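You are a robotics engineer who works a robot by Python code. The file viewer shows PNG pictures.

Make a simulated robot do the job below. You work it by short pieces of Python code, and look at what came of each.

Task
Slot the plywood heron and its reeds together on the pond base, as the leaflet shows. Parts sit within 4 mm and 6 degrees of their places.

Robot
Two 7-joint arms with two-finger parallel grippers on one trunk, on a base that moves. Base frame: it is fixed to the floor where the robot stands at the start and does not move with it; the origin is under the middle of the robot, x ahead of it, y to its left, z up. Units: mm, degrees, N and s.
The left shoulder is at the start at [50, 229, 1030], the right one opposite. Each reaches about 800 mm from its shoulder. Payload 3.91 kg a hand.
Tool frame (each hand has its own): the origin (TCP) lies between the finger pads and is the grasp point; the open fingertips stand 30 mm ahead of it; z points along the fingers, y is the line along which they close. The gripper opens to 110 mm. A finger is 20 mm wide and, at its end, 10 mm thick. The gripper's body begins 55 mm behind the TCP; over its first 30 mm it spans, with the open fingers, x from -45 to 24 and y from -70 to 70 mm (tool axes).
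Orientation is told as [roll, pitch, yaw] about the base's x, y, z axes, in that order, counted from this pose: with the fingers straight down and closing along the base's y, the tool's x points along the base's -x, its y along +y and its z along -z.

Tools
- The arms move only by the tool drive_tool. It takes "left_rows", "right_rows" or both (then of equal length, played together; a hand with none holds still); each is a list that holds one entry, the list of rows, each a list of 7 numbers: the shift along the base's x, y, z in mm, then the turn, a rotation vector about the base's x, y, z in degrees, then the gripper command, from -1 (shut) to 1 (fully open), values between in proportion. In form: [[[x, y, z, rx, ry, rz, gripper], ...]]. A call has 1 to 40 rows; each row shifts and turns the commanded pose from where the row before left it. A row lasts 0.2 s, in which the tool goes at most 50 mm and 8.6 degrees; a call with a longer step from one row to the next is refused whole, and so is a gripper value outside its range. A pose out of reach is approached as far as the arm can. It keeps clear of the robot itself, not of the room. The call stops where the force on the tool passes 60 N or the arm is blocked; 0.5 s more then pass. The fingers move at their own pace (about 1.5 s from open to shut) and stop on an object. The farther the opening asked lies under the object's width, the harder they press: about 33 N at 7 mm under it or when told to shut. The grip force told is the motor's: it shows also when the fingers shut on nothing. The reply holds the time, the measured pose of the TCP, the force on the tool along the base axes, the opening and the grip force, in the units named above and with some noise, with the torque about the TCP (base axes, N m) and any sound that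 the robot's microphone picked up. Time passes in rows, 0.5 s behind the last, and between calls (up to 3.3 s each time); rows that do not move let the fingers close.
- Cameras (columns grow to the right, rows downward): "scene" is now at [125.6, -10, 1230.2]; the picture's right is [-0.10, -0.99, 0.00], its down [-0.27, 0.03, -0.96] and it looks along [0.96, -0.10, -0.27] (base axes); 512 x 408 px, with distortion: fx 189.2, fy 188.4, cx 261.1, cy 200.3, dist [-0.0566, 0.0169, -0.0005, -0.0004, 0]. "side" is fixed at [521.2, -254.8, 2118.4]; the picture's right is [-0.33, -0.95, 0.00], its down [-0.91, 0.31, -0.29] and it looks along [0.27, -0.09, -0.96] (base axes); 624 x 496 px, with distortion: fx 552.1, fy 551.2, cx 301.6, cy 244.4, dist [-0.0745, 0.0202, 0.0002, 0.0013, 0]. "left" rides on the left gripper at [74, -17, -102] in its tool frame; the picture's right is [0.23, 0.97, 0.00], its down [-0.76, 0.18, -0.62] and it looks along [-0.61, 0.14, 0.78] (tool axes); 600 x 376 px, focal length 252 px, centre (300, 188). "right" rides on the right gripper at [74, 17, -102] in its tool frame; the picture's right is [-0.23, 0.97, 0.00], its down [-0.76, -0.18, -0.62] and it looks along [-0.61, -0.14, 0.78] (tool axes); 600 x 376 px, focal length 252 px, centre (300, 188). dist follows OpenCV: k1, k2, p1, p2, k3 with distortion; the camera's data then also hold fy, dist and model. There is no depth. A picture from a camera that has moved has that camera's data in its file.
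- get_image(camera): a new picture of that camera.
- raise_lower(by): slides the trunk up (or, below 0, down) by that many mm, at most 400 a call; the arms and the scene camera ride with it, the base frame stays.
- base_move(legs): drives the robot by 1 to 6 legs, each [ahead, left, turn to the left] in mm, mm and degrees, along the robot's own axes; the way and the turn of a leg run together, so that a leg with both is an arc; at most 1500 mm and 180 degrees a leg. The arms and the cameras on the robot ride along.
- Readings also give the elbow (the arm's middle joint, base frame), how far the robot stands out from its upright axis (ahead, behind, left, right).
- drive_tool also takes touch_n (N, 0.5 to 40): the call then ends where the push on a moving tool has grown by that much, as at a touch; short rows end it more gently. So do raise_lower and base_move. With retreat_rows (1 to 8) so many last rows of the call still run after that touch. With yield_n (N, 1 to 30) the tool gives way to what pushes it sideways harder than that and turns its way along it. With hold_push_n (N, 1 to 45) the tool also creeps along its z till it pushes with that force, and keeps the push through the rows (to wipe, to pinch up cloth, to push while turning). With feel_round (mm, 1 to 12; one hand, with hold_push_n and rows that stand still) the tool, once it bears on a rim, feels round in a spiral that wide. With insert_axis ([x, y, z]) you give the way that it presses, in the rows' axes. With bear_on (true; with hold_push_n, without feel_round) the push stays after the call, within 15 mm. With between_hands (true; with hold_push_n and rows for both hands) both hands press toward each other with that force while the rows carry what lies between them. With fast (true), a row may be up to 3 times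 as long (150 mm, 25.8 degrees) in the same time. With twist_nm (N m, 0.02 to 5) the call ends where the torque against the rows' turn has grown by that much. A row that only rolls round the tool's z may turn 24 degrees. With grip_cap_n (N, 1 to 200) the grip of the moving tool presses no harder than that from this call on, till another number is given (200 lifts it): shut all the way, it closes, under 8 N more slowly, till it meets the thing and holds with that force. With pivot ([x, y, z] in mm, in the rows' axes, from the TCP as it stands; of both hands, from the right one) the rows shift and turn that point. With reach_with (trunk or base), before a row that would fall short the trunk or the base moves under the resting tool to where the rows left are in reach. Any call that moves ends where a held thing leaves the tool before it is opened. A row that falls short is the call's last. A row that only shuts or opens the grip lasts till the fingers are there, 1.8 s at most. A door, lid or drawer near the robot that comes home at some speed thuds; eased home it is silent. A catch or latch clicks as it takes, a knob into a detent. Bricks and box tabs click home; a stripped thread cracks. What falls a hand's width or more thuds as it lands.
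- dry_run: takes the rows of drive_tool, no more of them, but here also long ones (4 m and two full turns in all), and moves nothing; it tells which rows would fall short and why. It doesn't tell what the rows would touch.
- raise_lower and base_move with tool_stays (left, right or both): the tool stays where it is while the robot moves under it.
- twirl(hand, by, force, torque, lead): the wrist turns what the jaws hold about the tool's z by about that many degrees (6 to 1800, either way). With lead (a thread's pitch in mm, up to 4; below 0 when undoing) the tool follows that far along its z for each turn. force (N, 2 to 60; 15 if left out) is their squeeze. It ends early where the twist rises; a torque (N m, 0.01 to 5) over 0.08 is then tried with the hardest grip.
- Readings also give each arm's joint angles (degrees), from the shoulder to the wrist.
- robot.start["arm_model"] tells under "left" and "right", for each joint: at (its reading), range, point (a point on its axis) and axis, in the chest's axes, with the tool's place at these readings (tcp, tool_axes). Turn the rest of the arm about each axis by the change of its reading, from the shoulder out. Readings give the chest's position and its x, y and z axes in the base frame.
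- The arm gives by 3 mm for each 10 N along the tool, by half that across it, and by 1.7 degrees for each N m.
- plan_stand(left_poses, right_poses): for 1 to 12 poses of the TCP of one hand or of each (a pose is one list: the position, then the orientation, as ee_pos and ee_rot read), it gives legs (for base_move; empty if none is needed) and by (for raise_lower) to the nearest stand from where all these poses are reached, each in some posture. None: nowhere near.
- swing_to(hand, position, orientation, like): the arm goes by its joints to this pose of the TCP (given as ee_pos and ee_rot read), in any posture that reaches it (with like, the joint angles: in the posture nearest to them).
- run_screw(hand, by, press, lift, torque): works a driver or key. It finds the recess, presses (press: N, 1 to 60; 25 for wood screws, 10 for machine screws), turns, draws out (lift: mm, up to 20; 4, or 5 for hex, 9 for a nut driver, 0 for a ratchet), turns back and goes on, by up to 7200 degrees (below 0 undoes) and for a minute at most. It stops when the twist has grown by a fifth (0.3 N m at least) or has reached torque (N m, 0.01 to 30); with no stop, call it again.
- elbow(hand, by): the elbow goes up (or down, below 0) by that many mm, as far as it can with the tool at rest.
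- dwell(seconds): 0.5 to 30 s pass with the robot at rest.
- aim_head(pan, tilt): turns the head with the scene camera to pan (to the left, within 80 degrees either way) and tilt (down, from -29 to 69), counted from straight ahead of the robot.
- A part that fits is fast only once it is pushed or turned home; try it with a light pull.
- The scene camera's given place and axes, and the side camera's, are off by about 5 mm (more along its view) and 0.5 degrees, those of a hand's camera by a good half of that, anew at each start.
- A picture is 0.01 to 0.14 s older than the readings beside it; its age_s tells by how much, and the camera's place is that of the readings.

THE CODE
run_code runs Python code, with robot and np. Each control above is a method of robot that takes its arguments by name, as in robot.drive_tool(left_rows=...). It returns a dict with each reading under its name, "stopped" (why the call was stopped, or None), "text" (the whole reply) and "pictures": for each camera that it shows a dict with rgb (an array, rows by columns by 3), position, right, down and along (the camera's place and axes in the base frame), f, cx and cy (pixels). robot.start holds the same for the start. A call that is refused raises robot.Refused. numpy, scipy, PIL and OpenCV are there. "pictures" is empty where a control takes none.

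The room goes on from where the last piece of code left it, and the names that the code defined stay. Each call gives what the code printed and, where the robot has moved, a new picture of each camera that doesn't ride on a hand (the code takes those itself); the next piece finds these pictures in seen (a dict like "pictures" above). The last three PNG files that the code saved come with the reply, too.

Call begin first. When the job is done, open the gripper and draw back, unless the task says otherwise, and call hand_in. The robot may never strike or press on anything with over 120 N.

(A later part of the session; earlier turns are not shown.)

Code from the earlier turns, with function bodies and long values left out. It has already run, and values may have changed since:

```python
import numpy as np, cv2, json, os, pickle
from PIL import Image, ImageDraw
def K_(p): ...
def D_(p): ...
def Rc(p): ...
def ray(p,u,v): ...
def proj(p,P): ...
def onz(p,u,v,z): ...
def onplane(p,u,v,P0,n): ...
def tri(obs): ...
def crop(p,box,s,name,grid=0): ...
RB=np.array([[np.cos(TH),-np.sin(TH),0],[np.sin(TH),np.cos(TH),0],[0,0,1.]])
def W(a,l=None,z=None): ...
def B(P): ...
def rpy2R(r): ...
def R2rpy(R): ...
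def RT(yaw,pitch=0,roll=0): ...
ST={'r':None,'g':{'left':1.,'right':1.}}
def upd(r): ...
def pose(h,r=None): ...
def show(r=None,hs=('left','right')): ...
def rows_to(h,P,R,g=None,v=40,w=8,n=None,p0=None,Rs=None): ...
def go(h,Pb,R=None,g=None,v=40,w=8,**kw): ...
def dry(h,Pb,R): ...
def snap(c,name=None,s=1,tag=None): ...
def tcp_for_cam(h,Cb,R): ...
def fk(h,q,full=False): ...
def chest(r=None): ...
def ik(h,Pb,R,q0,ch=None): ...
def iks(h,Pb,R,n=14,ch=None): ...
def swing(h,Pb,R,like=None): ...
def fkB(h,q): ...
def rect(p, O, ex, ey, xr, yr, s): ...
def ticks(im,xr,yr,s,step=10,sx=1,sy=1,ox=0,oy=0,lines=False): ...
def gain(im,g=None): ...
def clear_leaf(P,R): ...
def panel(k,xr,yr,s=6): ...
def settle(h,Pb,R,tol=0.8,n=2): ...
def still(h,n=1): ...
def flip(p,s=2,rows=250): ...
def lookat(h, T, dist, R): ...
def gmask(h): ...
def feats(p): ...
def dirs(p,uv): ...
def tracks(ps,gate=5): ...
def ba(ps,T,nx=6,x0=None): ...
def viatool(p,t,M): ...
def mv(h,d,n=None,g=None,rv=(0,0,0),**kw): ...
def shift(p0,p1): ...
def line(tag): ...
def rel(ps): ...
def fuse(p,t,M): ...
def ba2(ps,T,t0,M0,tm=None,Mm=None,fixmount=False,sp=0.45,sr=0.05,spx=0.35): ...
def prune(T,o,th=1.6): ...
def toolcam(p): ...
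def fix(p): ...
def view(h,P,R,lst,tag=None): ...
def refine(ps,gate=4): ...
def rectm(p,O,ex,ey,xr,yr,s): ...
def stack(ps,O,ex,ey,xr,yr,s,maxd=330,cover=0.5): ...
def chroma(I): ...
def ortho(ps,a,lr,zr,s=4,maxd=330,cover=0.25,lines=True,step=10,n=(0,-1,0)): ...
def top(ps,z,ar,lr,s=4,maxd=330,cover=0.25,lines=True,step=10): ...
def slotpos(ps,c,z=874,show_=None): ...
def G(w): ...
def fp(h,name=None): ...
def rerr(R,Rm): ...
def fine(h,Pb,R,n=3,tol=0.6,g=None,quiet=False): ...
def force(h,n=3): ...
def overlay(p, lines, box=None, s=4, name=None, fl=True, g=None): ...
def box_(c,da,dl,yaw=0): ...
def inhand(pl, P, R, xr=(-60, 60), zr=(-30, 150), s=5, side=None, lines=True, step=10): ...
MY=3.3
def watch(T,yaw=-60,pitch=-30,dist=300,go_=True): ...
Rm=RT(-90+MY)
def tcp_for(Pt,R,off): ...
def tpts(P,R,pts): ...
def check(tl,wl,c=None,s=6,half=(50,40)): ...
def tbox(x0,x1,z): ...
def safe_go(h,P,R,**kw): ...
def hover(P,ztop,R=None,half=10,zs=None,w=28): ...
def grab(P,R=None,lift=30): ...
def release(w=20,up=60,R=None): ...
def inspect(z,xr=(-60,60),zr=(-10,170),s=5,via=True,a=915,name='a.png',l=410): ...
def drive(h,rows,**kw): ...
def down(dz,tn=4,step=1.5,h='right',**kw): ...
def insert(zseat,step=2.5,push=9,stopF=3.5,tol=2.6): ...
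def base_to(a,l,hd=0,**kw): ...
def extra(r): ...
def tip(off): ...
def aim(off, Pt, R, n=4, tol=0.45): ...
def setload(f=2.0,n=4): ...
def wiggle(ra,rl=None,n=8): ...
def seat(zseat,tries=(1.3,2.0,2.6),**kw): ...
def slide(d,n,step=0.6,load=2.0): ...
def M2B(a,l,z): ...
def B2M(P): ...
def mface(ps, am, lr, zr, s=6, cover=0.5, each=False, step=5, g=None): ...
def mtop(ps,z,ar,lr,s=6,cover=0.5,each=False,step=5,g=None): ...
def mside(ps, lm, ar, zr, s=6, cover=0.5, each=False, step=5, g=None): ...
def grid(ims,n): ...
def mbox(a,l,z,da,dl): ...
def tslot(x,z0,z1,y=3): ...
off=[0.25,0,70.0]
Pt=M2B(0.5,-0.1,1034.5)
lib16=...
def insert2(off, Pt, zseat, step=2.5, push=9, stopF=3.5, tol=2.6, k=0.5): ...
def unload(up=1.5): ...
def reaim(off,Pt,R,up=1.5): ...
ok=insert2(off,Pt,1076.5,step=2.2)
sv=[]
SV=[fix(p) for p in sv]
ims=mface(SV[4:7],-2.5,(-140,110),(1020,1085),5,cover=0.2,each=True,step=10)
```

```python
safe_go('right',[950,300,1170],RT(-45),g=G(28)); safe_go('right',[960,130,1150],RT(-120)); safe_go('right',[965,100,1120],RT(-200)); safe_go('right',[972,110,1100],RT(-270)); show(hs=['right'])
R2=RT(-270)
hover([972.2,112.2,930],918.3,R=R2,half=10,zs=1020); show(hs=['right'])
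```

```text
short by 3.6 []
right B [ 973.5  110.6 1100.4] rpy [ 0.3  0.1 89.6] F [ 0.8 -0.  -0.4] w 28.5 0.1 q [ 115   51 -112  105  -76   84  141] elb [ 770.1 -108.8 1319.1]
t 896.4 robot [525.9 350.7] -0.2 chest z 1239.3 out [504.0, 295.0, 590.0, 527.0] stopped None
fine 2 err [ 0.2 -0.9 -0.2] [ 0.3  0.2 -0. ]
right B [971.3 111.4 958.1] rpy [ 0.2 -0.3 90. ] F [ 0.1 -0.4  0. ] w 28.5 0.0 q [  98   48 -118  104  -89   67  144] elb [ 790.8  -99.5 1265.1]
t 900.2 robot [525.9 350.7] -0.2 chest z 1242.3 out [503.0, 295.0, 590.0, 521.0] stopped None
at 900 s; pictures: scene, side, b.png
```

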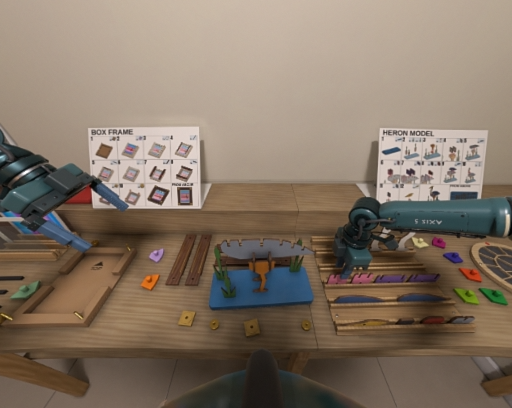

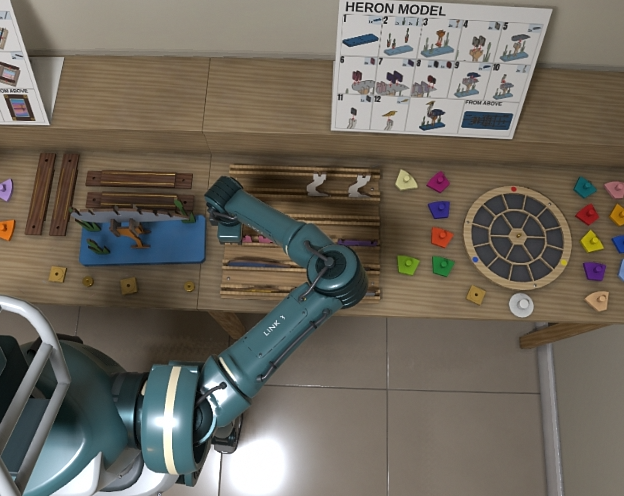

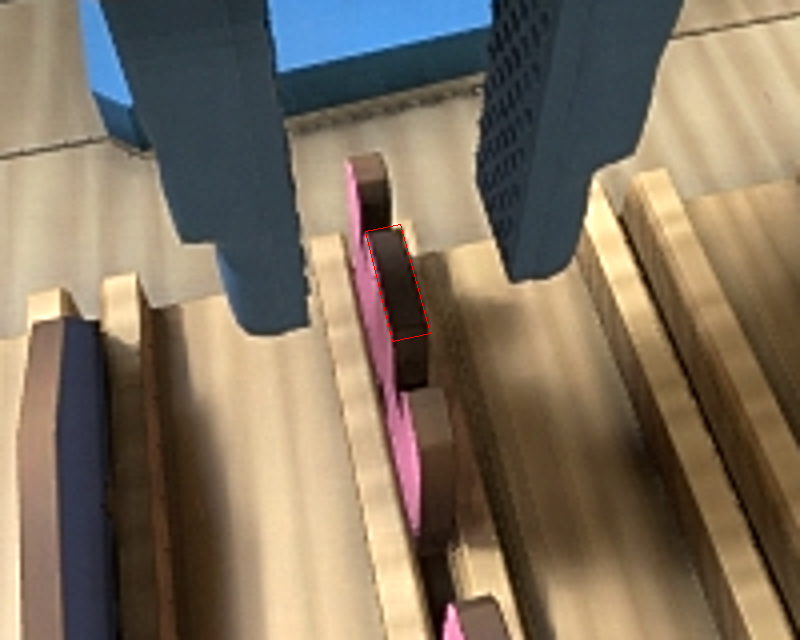

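```python
pg,Rg=grab([972.0,112.2,930],R2); print(R2rpy(RB.T@Rg))
safe_go('right',[970,90,1120],R2); safe_go('right',[960,90,1190],RT(-180)); safe_go('right',[950,120,1190],RT(-90))
PL=np.array([917,514,1195.])
inspect(1190,zr=(-10,90),xr=(-50,50),s=8); show()
```

```text
fine 1 err [ 1.4 -1.3  0.6] [ 0.2  0.2 -0.1]
gripped at [972.2 110.6 929.8] F [-1.5 -0.6 -0.9] w 4.6
lifted [971.5 110.2 959. ] [ 0.5 -0.4 -0.7] []
[-0.  -0.2 89.9]
short by 3.2 []
short by 3.4 []
left B [ 917.7  516.5 1193.6] rpy [  0.1 -50.1 -90.2] F [ 0.1 -0.5  1.2] w 109.9 0.1 q [ 79  68 -63 115 -52  70 136] elb [ 711.   859.9 1224.3]
right B [ 915.4  409.8 1189. ] rpy [ 0.3 -0.1 -0. ] F [-0.2  0.2 -0.4] w 4.6 32.6 q [107   4 -84  88 -73  98 -95] elb [ 873.2  119.7 1332.4]
t 920.2 robot [525.9 350.7] -0.2 chest z 1241.7 out [462.0, 295.0, 578.0, 295.0] stopped None
at 920 s; pictures: scene, side, a.png
```

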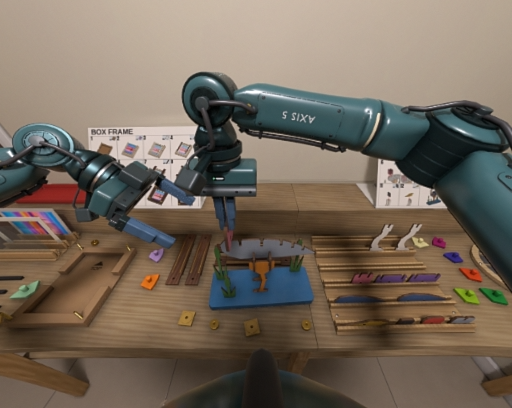

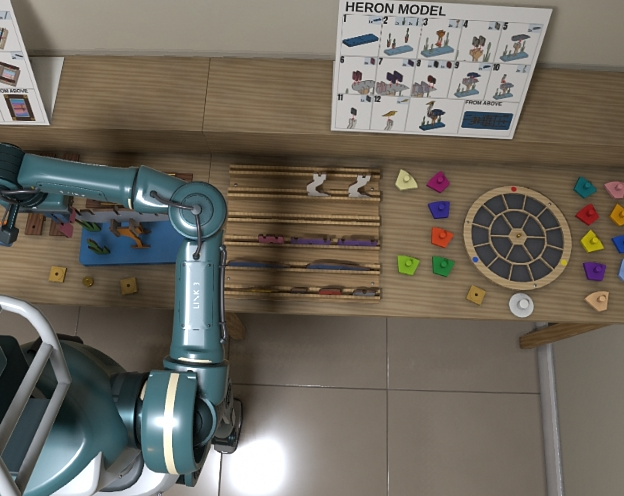

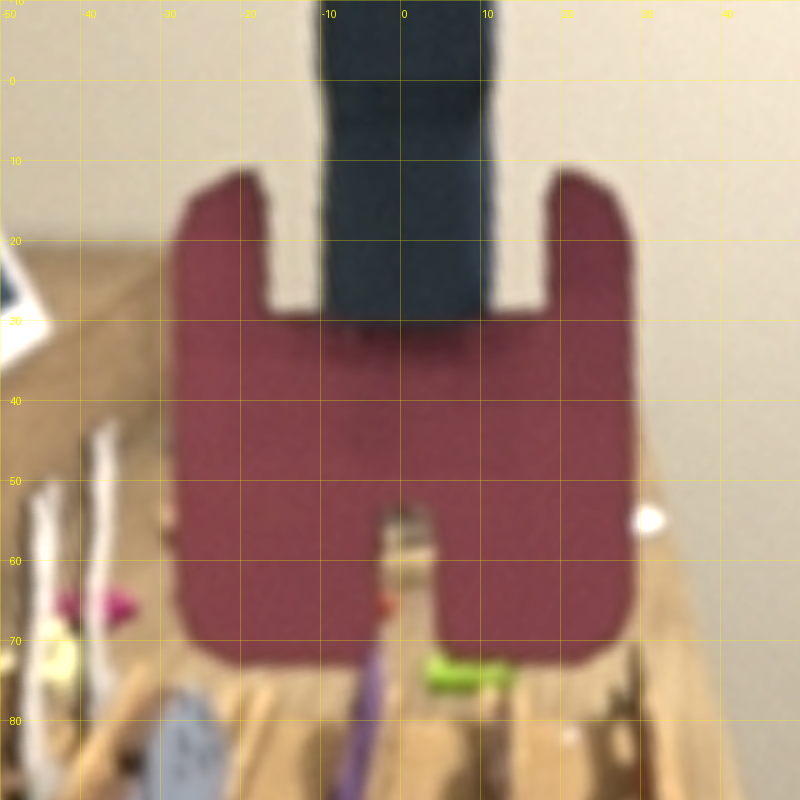

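```python
Rc1=RT(MY-0.3)
def place_rib(off,am,lm,ztop,zbot,slotd,PLw=None,R=None,step=3.0,push=4.0,stopF=2.3,hw=29,go_=True,app=35):
    R=Rc1 if R is None else R
    if PLw is not None: safe_go('left',PLw,RT(-87,-45))
    Pt=M2B(am,lm,ztop); T=tcp_for(Pt,R,off)
    safe_go('right',T+[0,0,app],R); go('right',T+[0,0,10],R); aim(off,Pt+[0,0,3],R)
    check([tslot(off[0],off[2],off[2]-slotd),tbox(off[0]-hw,off[0]+hw,off[2])],[mbox(am,lm,ztop,3,3.2),mbox(am,lm,zbot,3,3.2)],c=Pt,s=6,half=(50,45))
    zs=zbot+off[2]-slotd
    if not go_: return Pt,zs,None
    return Pt,zs,insert2(off,Pt,zs,step=step,push=push,stopF=stopF)
off=[0.1,0,73.3]
Pt,zs,ok=place_rib(off,0.9,51.3,1075.3,1055.5,19.8,PLw=[958,590,1170]); print(ok)
```

```text
short by 3.1 []
aim 4 tip err [ 0.6 -0.3 -1.6] rot err [-0.1 -0.1  0.1]
  at [ 964.8  398.3 1148.1] F [-0.1 -0.7 -0.1] T [0.0, -0.01, 0.0] w 4.6  
  at [ 964.8  397.9 1145.1] F [-0.4 -0.  -0.7] T [0.03, 0.02, -0.02] w 4.6  
  at [ 965.   397.8 1141.5] F [ 0.1 -0.3 -0.2] T [0.0, -0.01, 0.01] w 4.6  
  at [ 963.7  397.7 1138.5] F [-0.3 -0.4 -0.3] T [-0.01, -0.03, 0.02] w 4.6  
  at [ 963.4  397.8 1136.6] F [0.4 0.4 0.2] T [0.02, -0.06, -0.02] w 4.6  
  at [ 963.3  398.7 1132.5] F [0.6 0.1 1. ] T [0.04, -0.0, 0.03] w 4.6  
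  at [ 963.4  397.9 1129.3] F [ 0.3 -0.4  0. ] T [0.02, -0.03, -0.02] w 4.6  
  at [ 962.8  396.9 1126.9] F [-0.5  0.4 -0.8] T [0.02, -0.02, 0.02] w 4.6  
  at [ 964.2  397.5 1124.3] F [-0.8 -1.5  0.6] T [0.0, -0.04, 0.02] w 4.6  
  at [ 963.5  397.9 1121.1] F [-0.   0.1 -1. ] T [0.02, 0.03, 0.01] w 4.6  
  at [ 963.7  397.5 1116.9] F [ 0.2 -0.   0. ] T [-0.02, -0.02, 0.02] w 4.6  
  at [ 963.9  397.3 1115.6] F [ 0.8 -0.2 -0.8] T [-0.01, -0.0, 0.0] w 4.6  
  at [ 963.7  398.1 1112.5] F [-0.4  0.  -0.4] T [0.04, -0.03, -0.01] w 4.6  
  at [ 962.6  397.9 1109.2] F [-0.6  0.8  2.1] T [0.01, -0.01, -0.01] w 4.6  
  at [ 962.3  398.  1108.7] F [0.1 1.5 4.6] T [0.02, -0.0, 0.02] w 4.6  
seated at [ 962.3  398.  1108.7] expected 1109.0 tip [  -0.3   51.8 1035.4]
True
at 956 s; pictures: scene, side, a.png
```

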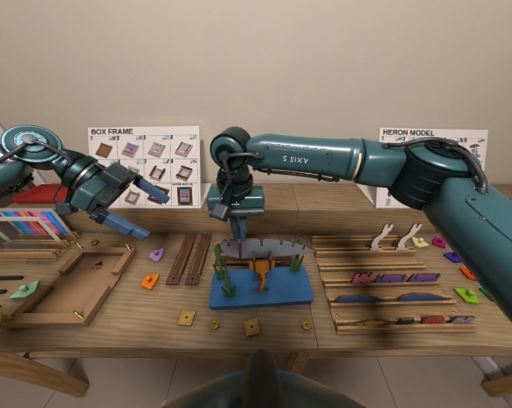

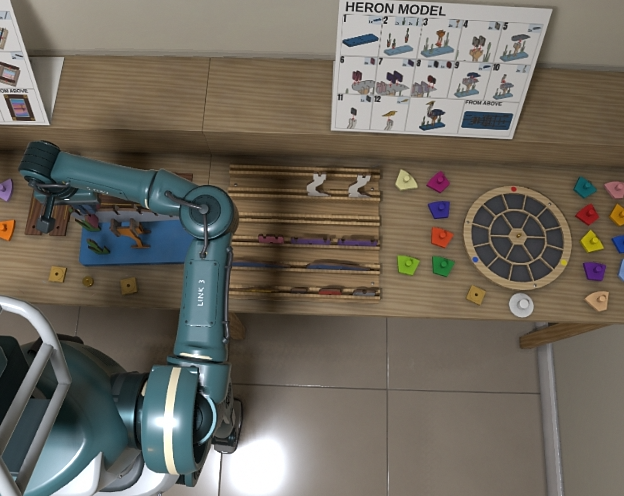

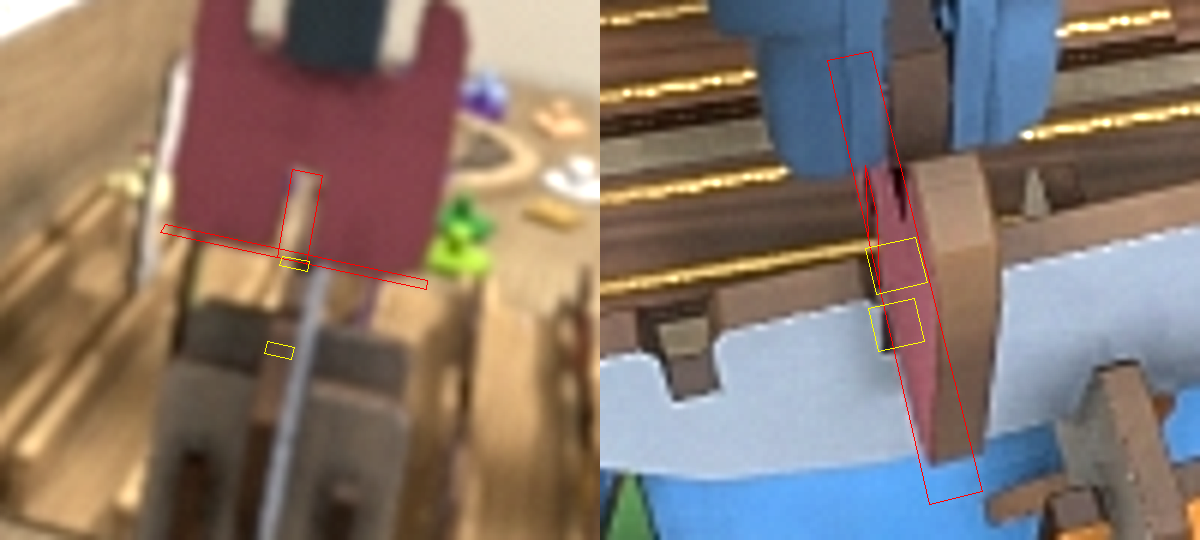

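```python
lib17=r'''
def release(w=15,up=60,R=None,fz=1.6):
    for i in range(5):
        F,_=force('right',4)
        if F[2]<fz and np.linalg.norm(F[:2])<1.5: break
        mv('right',[*np.clip(F[:2]*0.25,-.8,.8),max(0,(F[2]-0.6)*0.4)])
    print('release at',fp('right')[0],F)
    mv('right',[0,0,0],g=G(w)); still('right'); r=mv('right',[0,0,up] if R is None else -up*(RB.T@R)[:,2],n=6,touch_n=3); print(extra(r),fp('right')[0])
    if extra(r): raise RuntimeError('touch on the way up')
def down(dz,tn=4,step=1.5,h='right',**kw):
    n=int(np.ceil(abs(dz)/step)); r=mv(h,[0,0,-dz],n=n,touch_n=tn,**kw); F,Tq=force(h,4); p,R=fp(h)
    ex_=[x for x in extra(r) if 'changed by as much' not in x]
    if np.linalg.norm(F)>1.4 or r['stopped'] or ex_: print('  at',p,'F',F,'T',np.round(Tq,2).tolist(),'w',ST['r'][h+'_grip_width'],'TOUCH' if r['stopped'] else '',ex_ or '')
    return r,p,F
'''
open('lib17.py','w').write(lib17); exec(lib17)
release()
safe_go('right',[950,300,1200],RT(-30)); safe_go('right',[965,60,1160],RT(-90))
hover([972.2,36.3,930],918.3,half=10,zs=1020)
pg,Rg=grab([972.0,36.3,930]); print(R2rpy(RB.T@Rg))
safe_go('right',[965,40,1190],RT(-90))
inspect(1195,zr=(-10,90),xr=(-50,50),s=8); show()
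```

```text
release at [ 962.7  398.1 1109.3] [-0.1 -0.   1.1]
[] [ 964.8  397.9 1168.6]
fine 2 err [ 1.2 -0.2 -0.9] [ 0.1 -0.1 -0. ]
fine 1 err [ 1.6  1.  -0.1] [ 0.1 -0.1 -0. ]
gripped at [972.1  36.3 929.8] F [-3.   0.7  0.1] w 5.1
 eased [-1.7 -0.   0. ]
lifted [972.   35.4 959.5] [ 0.9  0.5 -0.1] []
[ -0.2   0.1 -90.1]
short by 3.5 []
short by 4.2 []
left B [ 918.   513.7 1193.7] rpy [ -0.7 -49.8 -89.4] F [-0.2 -0.2 -0.4] w 109.9 0.1 q [ 78  67 -62 115 -53  70 138] elb [ 713.9  855.  1224. ]
right B [ 913.7  409.9 1192.7] rpy [ 0.1  0.  -0.1] F [0.  0.5 0.2] w 5.1 33.0 q [107   4 -83  88 -73  99 -94] elb [ 871.1  114.2 1335.6]
t 987.8 robot [525.9 350.7] -0.2 chest z 1240.7 out [462.0, 295.0, 576.0, 295.0] stopped None
at 988 s; pictures: scene, side, b.png, a.png
```

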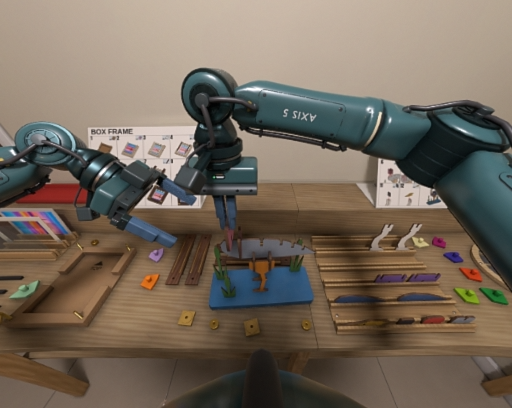

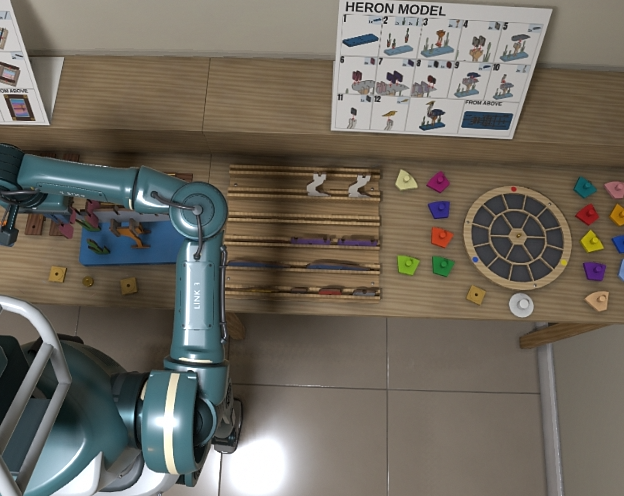

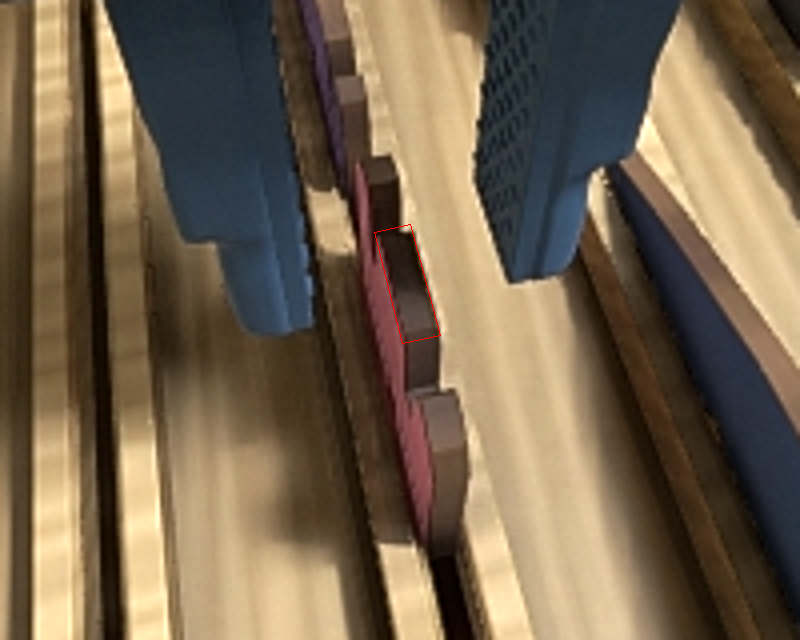

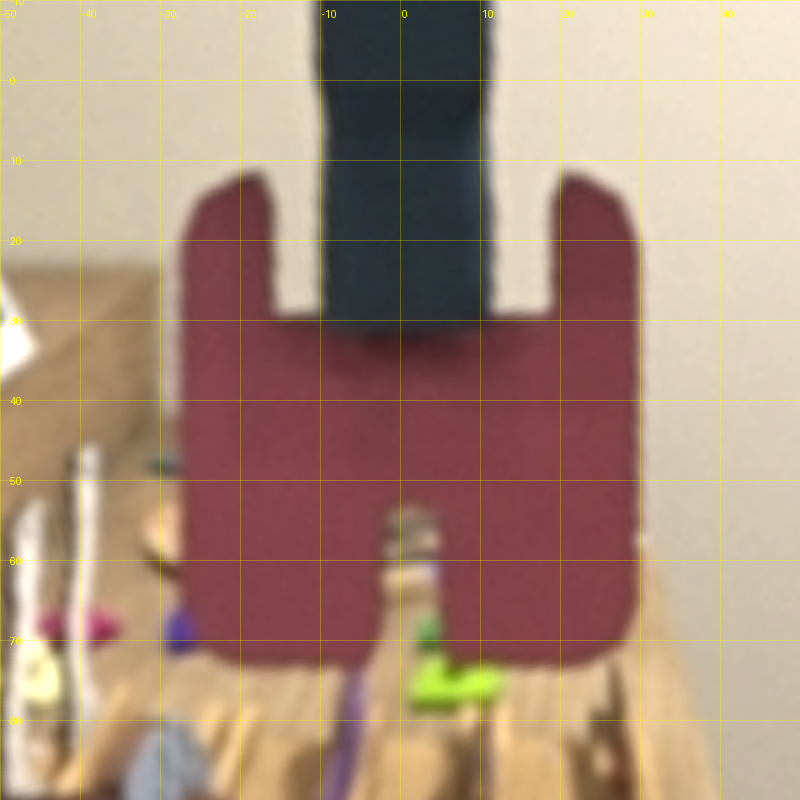

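```python
off=[0.7,0,73.3]
Pt,zs,ok=place_rib(off,0.5,79.5,1075.3,1055.5,19.8,PLw=[958,610,1170],app=45); print(ok)
```

```text
short by 3.3 []
aim 1 tip err [-0.2 -0.  -0.7] rot err [-0.2 -0.3 -0.2]
  at [ 961.7  426.4 1106.1] F [-0.1  1.3  0.7] T [0.0, 0.0, 0.01] w 5.1  
  at [ 961.1  425.3 1104. ] F [-0.3  2.1  6.3] T [-0.13, 0.03, 0.0] w 5.1  
seated at [ 961.1  425.3 1104. ] expected 1109.0 tip [  -0.2   78.6 1030.7]
True
at 1024 s; pictures: scene, side, a.png
```

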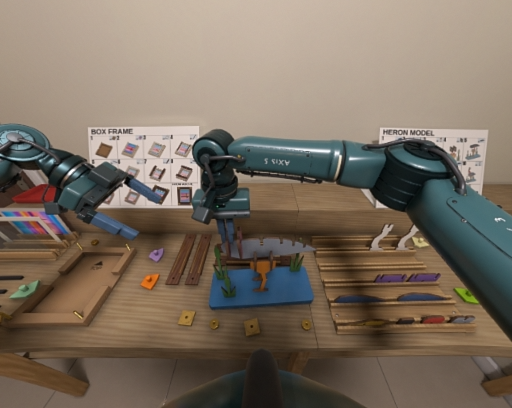

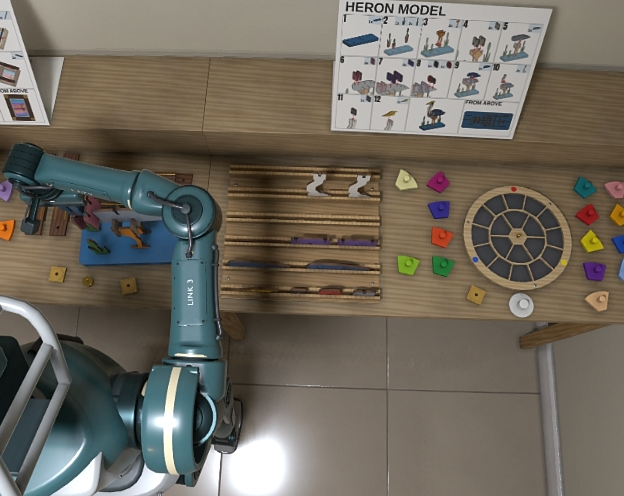

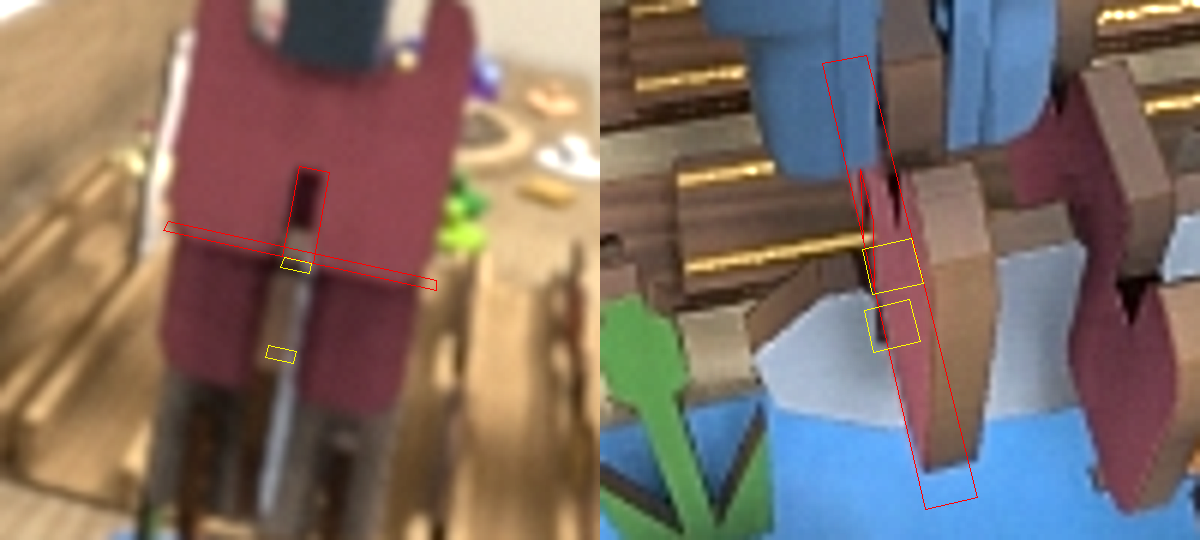

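```python
for i in range(10):
    mv('right',[0,0,1.3]); F,_=force('right',3); p,_=fp('right'); print(p,F)
    if p[2]>1108.4: break
release()
mv('right',[0,0,0],g=1)
safe_go('left',[930,680,1170],RT(-90,-35))
def frontsurvey(zs=1140,ls=(405,340,270),a=910):
    sv=[]
    for l in ls: view('right',[a,l,zs],RT(3,-20),sv)
    return [fix(p) for p in sv]
SV=frontsurvey()
ims=mface(SV,-2.0,(-140,110),(1000,1105),4,cover=0.2,each=True,step=10); Image.fromarray(np.vstack(ims)).save('b.png')
```

```text
[ 961.5  425.3 1104.9] [-0.6  1.5  2.1]
[ 961.4  424.6 1105.7] [-0.4  1.4  2.1]
[ 961.3  424.8 1106.1] [ 0.8  0.2 -0.2]
[ 962.2  424.8 1108.1] [0.  0.  0.5]
[ 960.9  425.2 1109.8] [ 0.1 -0.2  0. ]
release at [ 960.9  425.2 1109.6] [ 0.1  0.1 -0.5]
[] [ 961.2  425.9 1168.2]
at 1041 s; pictures: scene, side, b.png
```

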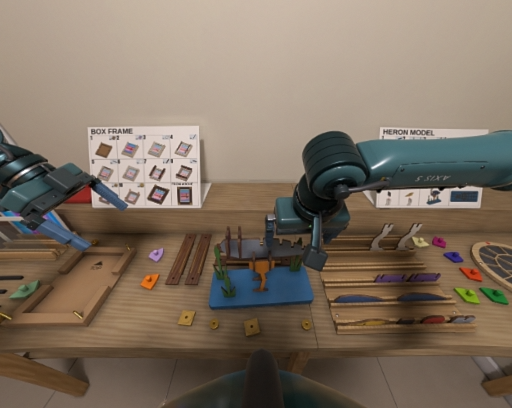

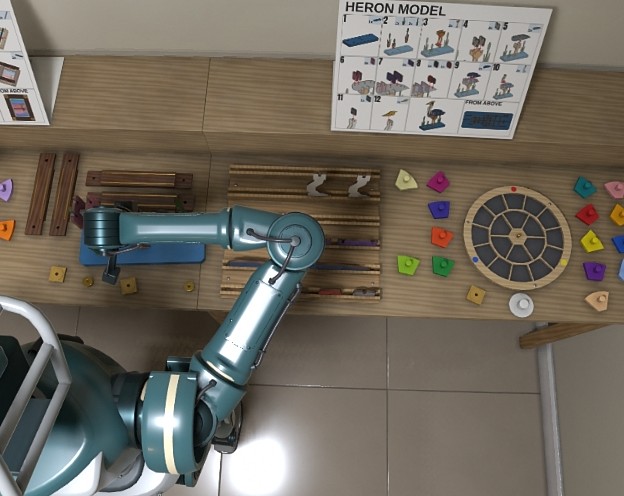

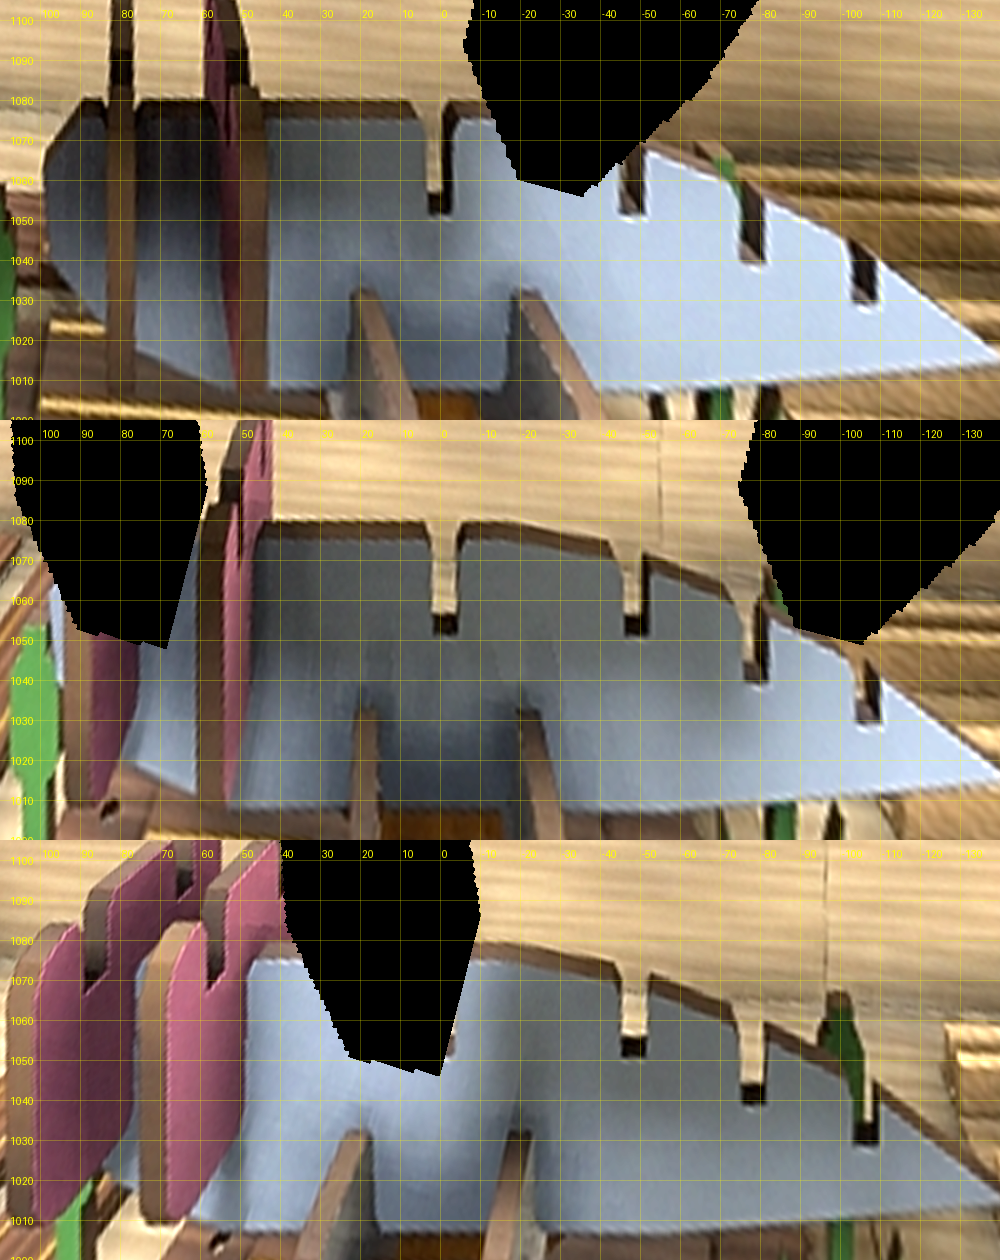

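```python
lib18=r'''
def insert2(off,Pt,zseat,step=2.5,push=0,stopF=2.3,tol=1.8,k=0.5):
    # lower the held part to its seat height, keeping its point `off` over Pt; a side force overrides the aim
    bias=np.zeros(3); p,_=fp('right')
    for i in range(45):
        s=min(step,max(0.7,(p[2]-zseat)*0.8))
        r,p,F=down(s,tn=stopF+3,step=step/3)
        lat=np.array([F[0],F[1],0.])
        if F[2]>stopF or r['stopped']:
            if p[2]-zseat<tol: break
            print('blocked',round(p[2]-zseat,1),'mm above the seat; tip',B2M(tip(off)[0])); return False
        if p[2]<zseat+0.2: break
        e=np.array(Pt)+bias-tip(off)[0]; e[2]=0
        if np.linalg.norm(lat)>1.6: d=np.clip(lat*0.25,-1,1); mv('right',d); bias+=d*0.6
        elif np.abs(e).max()>0.6: mv('right',e*k)
    print('seated at',p,'expected',round(zseat,1),'tip',B2M(tip(off)[0]),'F',F); return True
'''
open('lib18.py','w').write(lib18); exec(lib18)
safe_go('right',[930,240,1200],RT(-20)); safe_go('right',[965,-40,1150],RT(-90))
hover([972.0,-74,910],905.3,half=10,zs=1020)
pg,Rg=grab([971.8,-74,910]); print(R2rpy(RB.T@Rg))
safe_go('right',[960,-40,1195],RT(-90))
inspect(1195,zr=(-10,80),xr=(-40,80),s=8); show()
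```

```text
short by 3.2 []
short by 3.4 []
short by 3.2 []
fine 2 err [-0.4  0.2 -1. ] [-0.1  0.1 -0.1]
fine 1 err [-0.5  1.3  0.2] [-0.1  0.1 -0.2]
gripped at [971.2 -72.9 910.3] F [-1.4 -1.3  0.6] w 5.3
lifted [971.9 -73.3 940.2] [ 0.1 -0.1 -0.4] []
[ -0.1  -0.1 -90.3]
left B [ 915.9  512.7 1195.5] rpy [  0.2 -50.  -90.2] F [ 0.5 -0.5  0. ] w 109.9 0.1 q [ 77  67 -60 116 -54  70 138] elb [ 712.7  855.5 1224.3]
right B [ 916.3  409.6 1195.3] rpy [0.3 0.2 0. ] F [-0.1 -0.1  0.3] w 5.3 32.9 q [107   5 -84  88 -73  98 -95] elb [ 869.6  117.3 1337.7]
t 1064.4 robot [525.9 350.7] -0.2 chest z 1244.0 out [461.0, 295.0, 577.0, 295.0] stopped None
at 1064 s; pictures: scene, side, b.png, a.png
```

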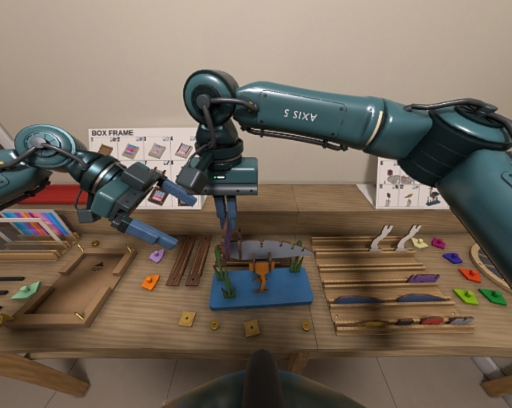

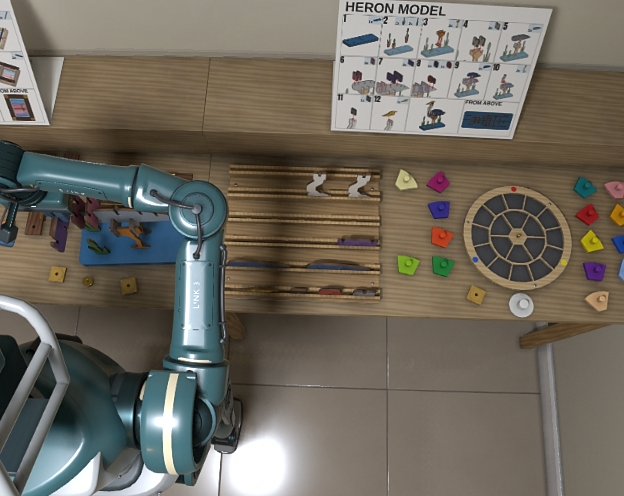

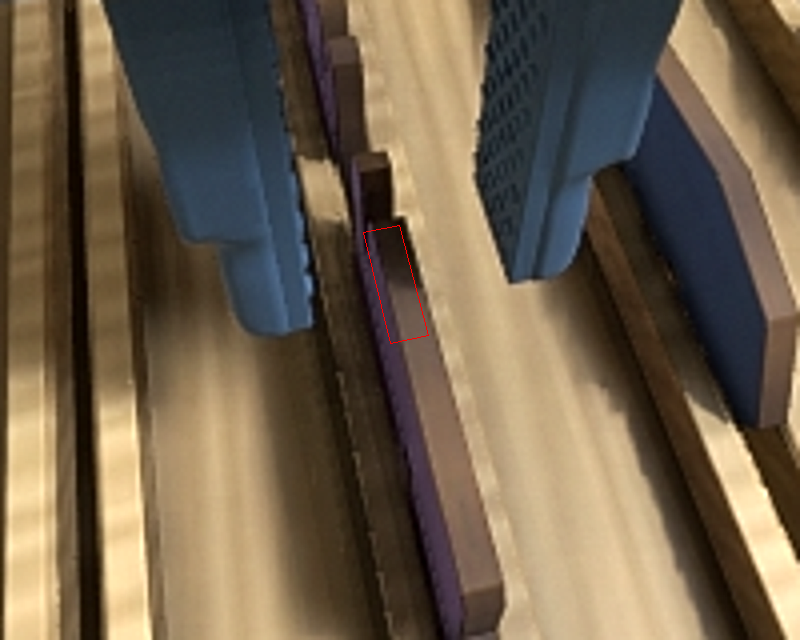

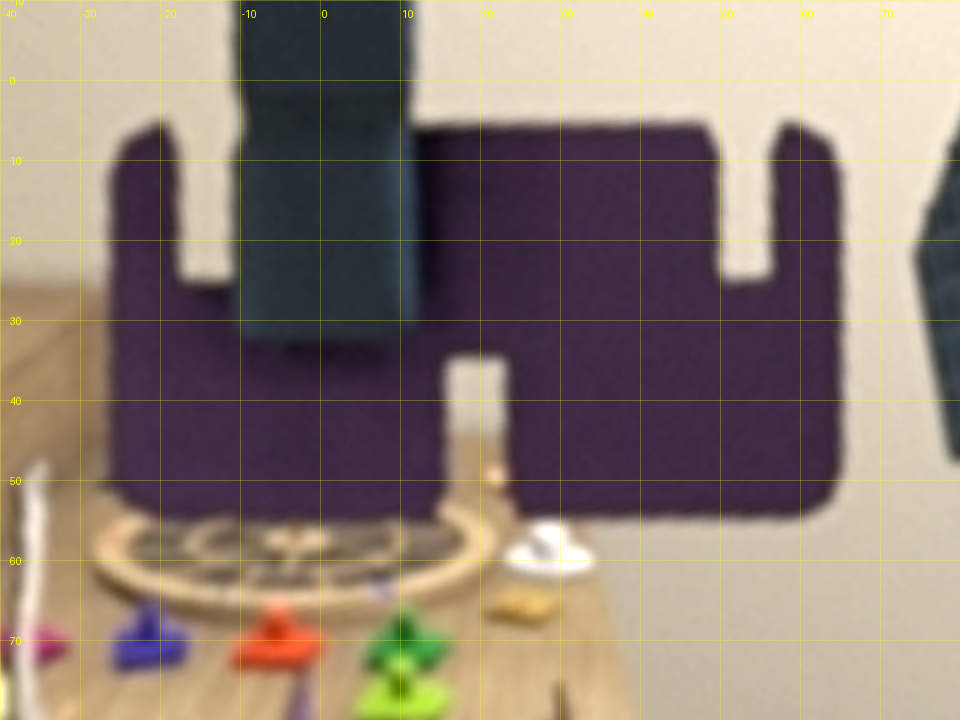

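```python
off=[18.9,0,54.0]
safe_go('right',[960,330,1190],Rc1)
Pt,zs,ok=place_rib(off,1.3,-48.0,1071,1051.3,20,PLw=[958,540,1200],app=50,hw=45); print(ok)
```

```text
short by 4.3 []
aim 2 tip err [-0.1  0.2  0.1] rot err [0.3 0.1 0.2]
  at [ 989.2  300.  1119.4] F [-0.1  1.2  0.9] T [-0.01, -0.03, -0.03] w 5.3  
  at [ 988.2  298.2 1096.6] F [-1.2  0.5 -0.6] T [-0.03, 0.04, 0.01] w 5.3  
  at [ 988.8  299.3 1087.5] F [0.1 0.9 1.2] T [-0.01, 0.04, 0.0] w 5.3  
seated at [ 989.9  300.5 1084.5] expected 1085.3 tip [   2.6  -46.9 1030.5] F [-0.7 -0.7 -0.5]
True
at 1101 s; pictures: scene, side, a.png
```

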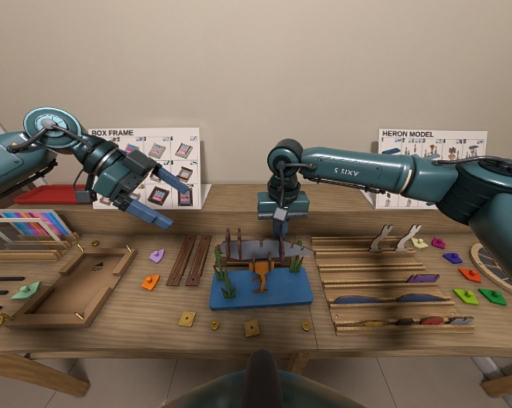

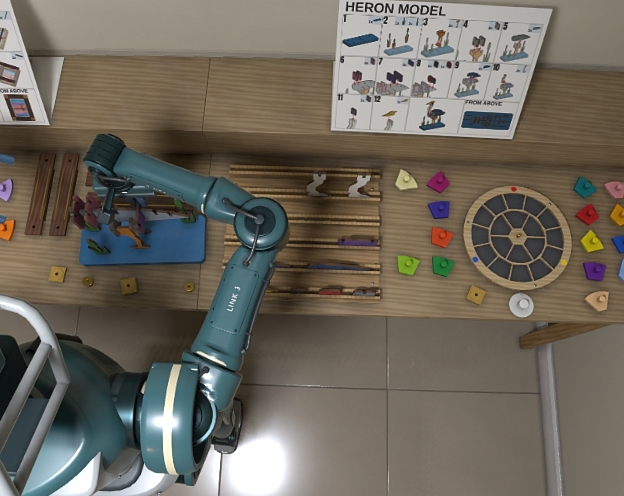

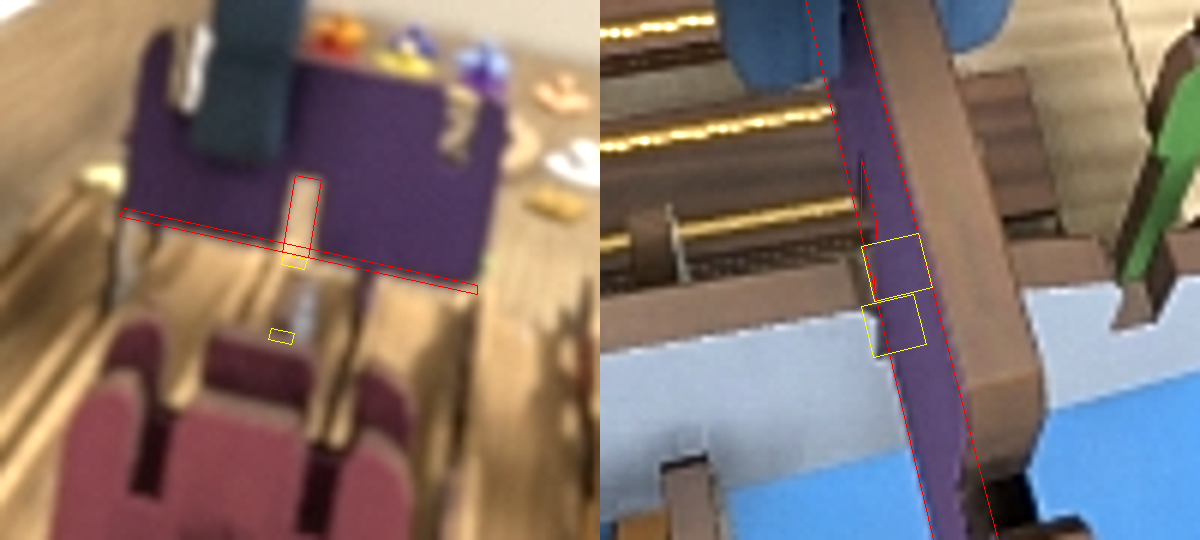

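```python
release(up=70)
safe_go('right',[960,220,1190],RT(-20)); safe_go('right',[965,-150,1120],RT(-90))
hover([971.5,-183,910],904.8,half=10,zs=1020)
pg,Rg=grab([971.3,-183,910]); print(R2rpy(RB.T@Rg))
safe_go('right',[960,-160,1080],RT(-90)); safe_go('right',[950,0,1195],RT(-90))
inspect(1195,zr=(-10,80),xr=(-40,80),s=8); show()
```

```text
release at [ 989.9  300.5 1084.5] [-0.4 -0.7 -0.2]
[] [ 988.9  300.3 1154.9]
short by 3.3 []
short by 3.5 []
fine 2 err [ 0.2 -0.9 -0.1] [0.  0.3 0.1]
fine 1 err [-0.6  1.5 -0.3] [0.  0.3 0. ]
gripped at [ 970.8 -181.7  909.7] F [ 0.4  1.1 -0.1] w 5.1
lifted [ 970.4 -182.7  939.6] [-0.1  0.1 -0.2] []
[ -0.2   0.  -90. ]
left B [ 916.5  514.  1192.7] rpy [  0.  -49.8 -89.9] F [ 0.2 -0.8  0.5] w 109.9 0.1 q [ 78  67 -59 116 -54  71 139] elb [ 712.8  855.7 1213.7]
right B [ 915.1  410.8 1194. ] rpy [0.4 0.  0.2] F [-0.8  0.7  0.2] w 5.1 32.9 q [107   4 -82  87 -73  99 -95] elb [ 867.6  116.7 1331.9]
t 1129.5 robot [525.9 350.7] -0.2 chest z 1233.0 out [461.0, 295.0, 576.0, 295.0] stopped None
at 1130 s; pictures: scene, side, b.png, a.png
```

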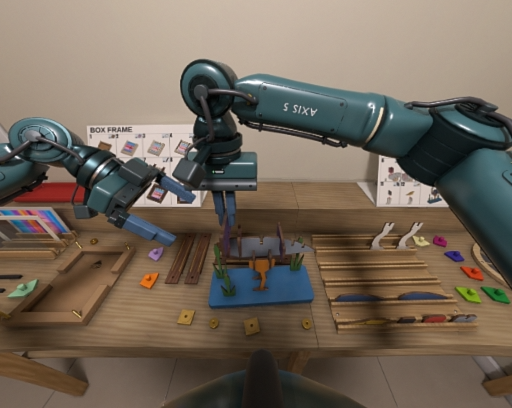

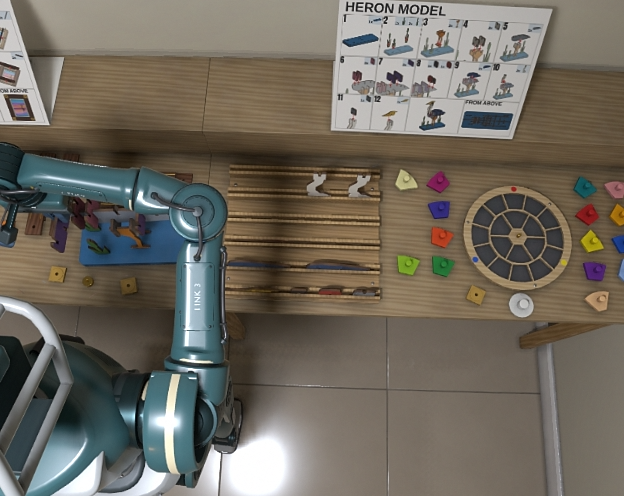

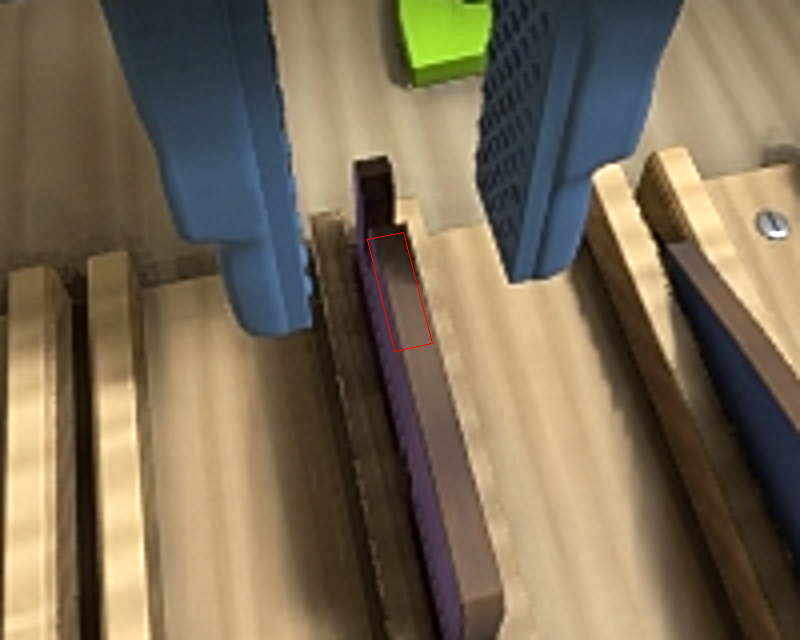

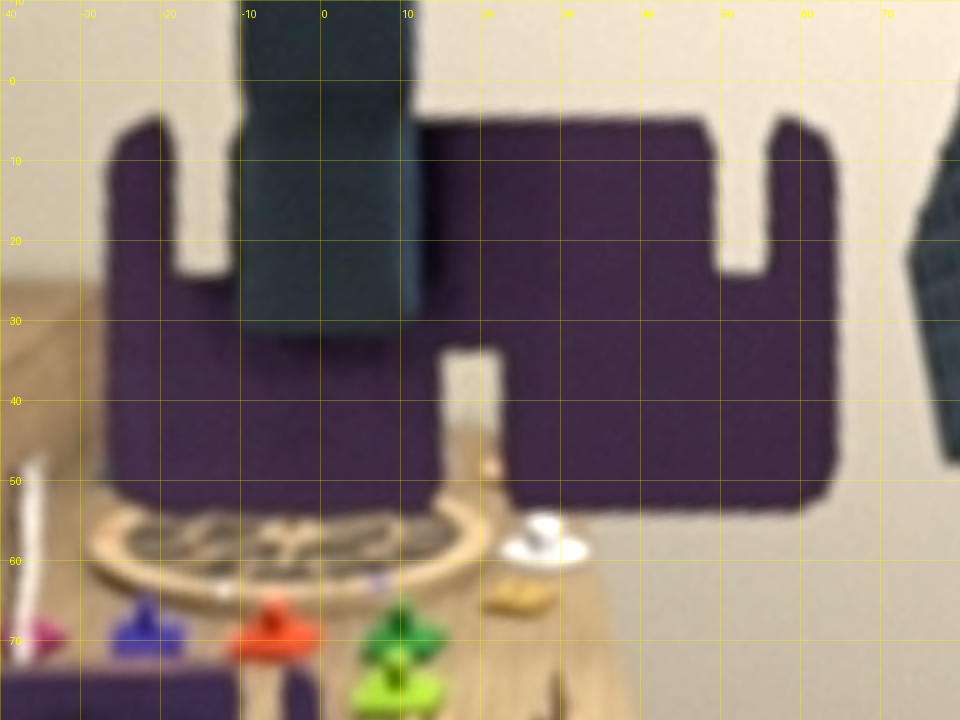

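```python
off=[18.0,0,53.5]
safe_go('right',[975,350,1195],Rc1)
Pt,zs,ok=place_rib(off,1.2,-0.1,1075.3,1051.3,20,PLw=[958,540,1200],app=50,hw=45); print(ok)
```

```text
aim 4 tip err [ 1.  -0.7  0.5] rot err [ 0.1 -0.   0. ]
  at [ 985.7  347.7 1126.4] F [ 1.   0.7 -0.9] T [0.02, 0.01, -0.01] w 5.1  
  at [ 984.9  346.7 1093.7] F [-1.5 -0.1  0.2] T [0.01, 0.01, 0.01] w 5.1  
  at [ 984.8  346.8 1085.8] F [-0.4  1.1  1.2] T [-0.0, 0.03, 0.01] w 5.1  
  at [ 984.6  346.8 1085.8] F [ 0.5 -0.4  2.9] T [-0.02, 0.05, 0.0] w 5.1  
seated at [ 984.6  346.8 1085.8] expected 1084.8 tip [   0.8   -0.5 1032.3] F [ 0.5 -0.4  2.9]
True
at 1173 s; pictures: scene, side, a.png
```

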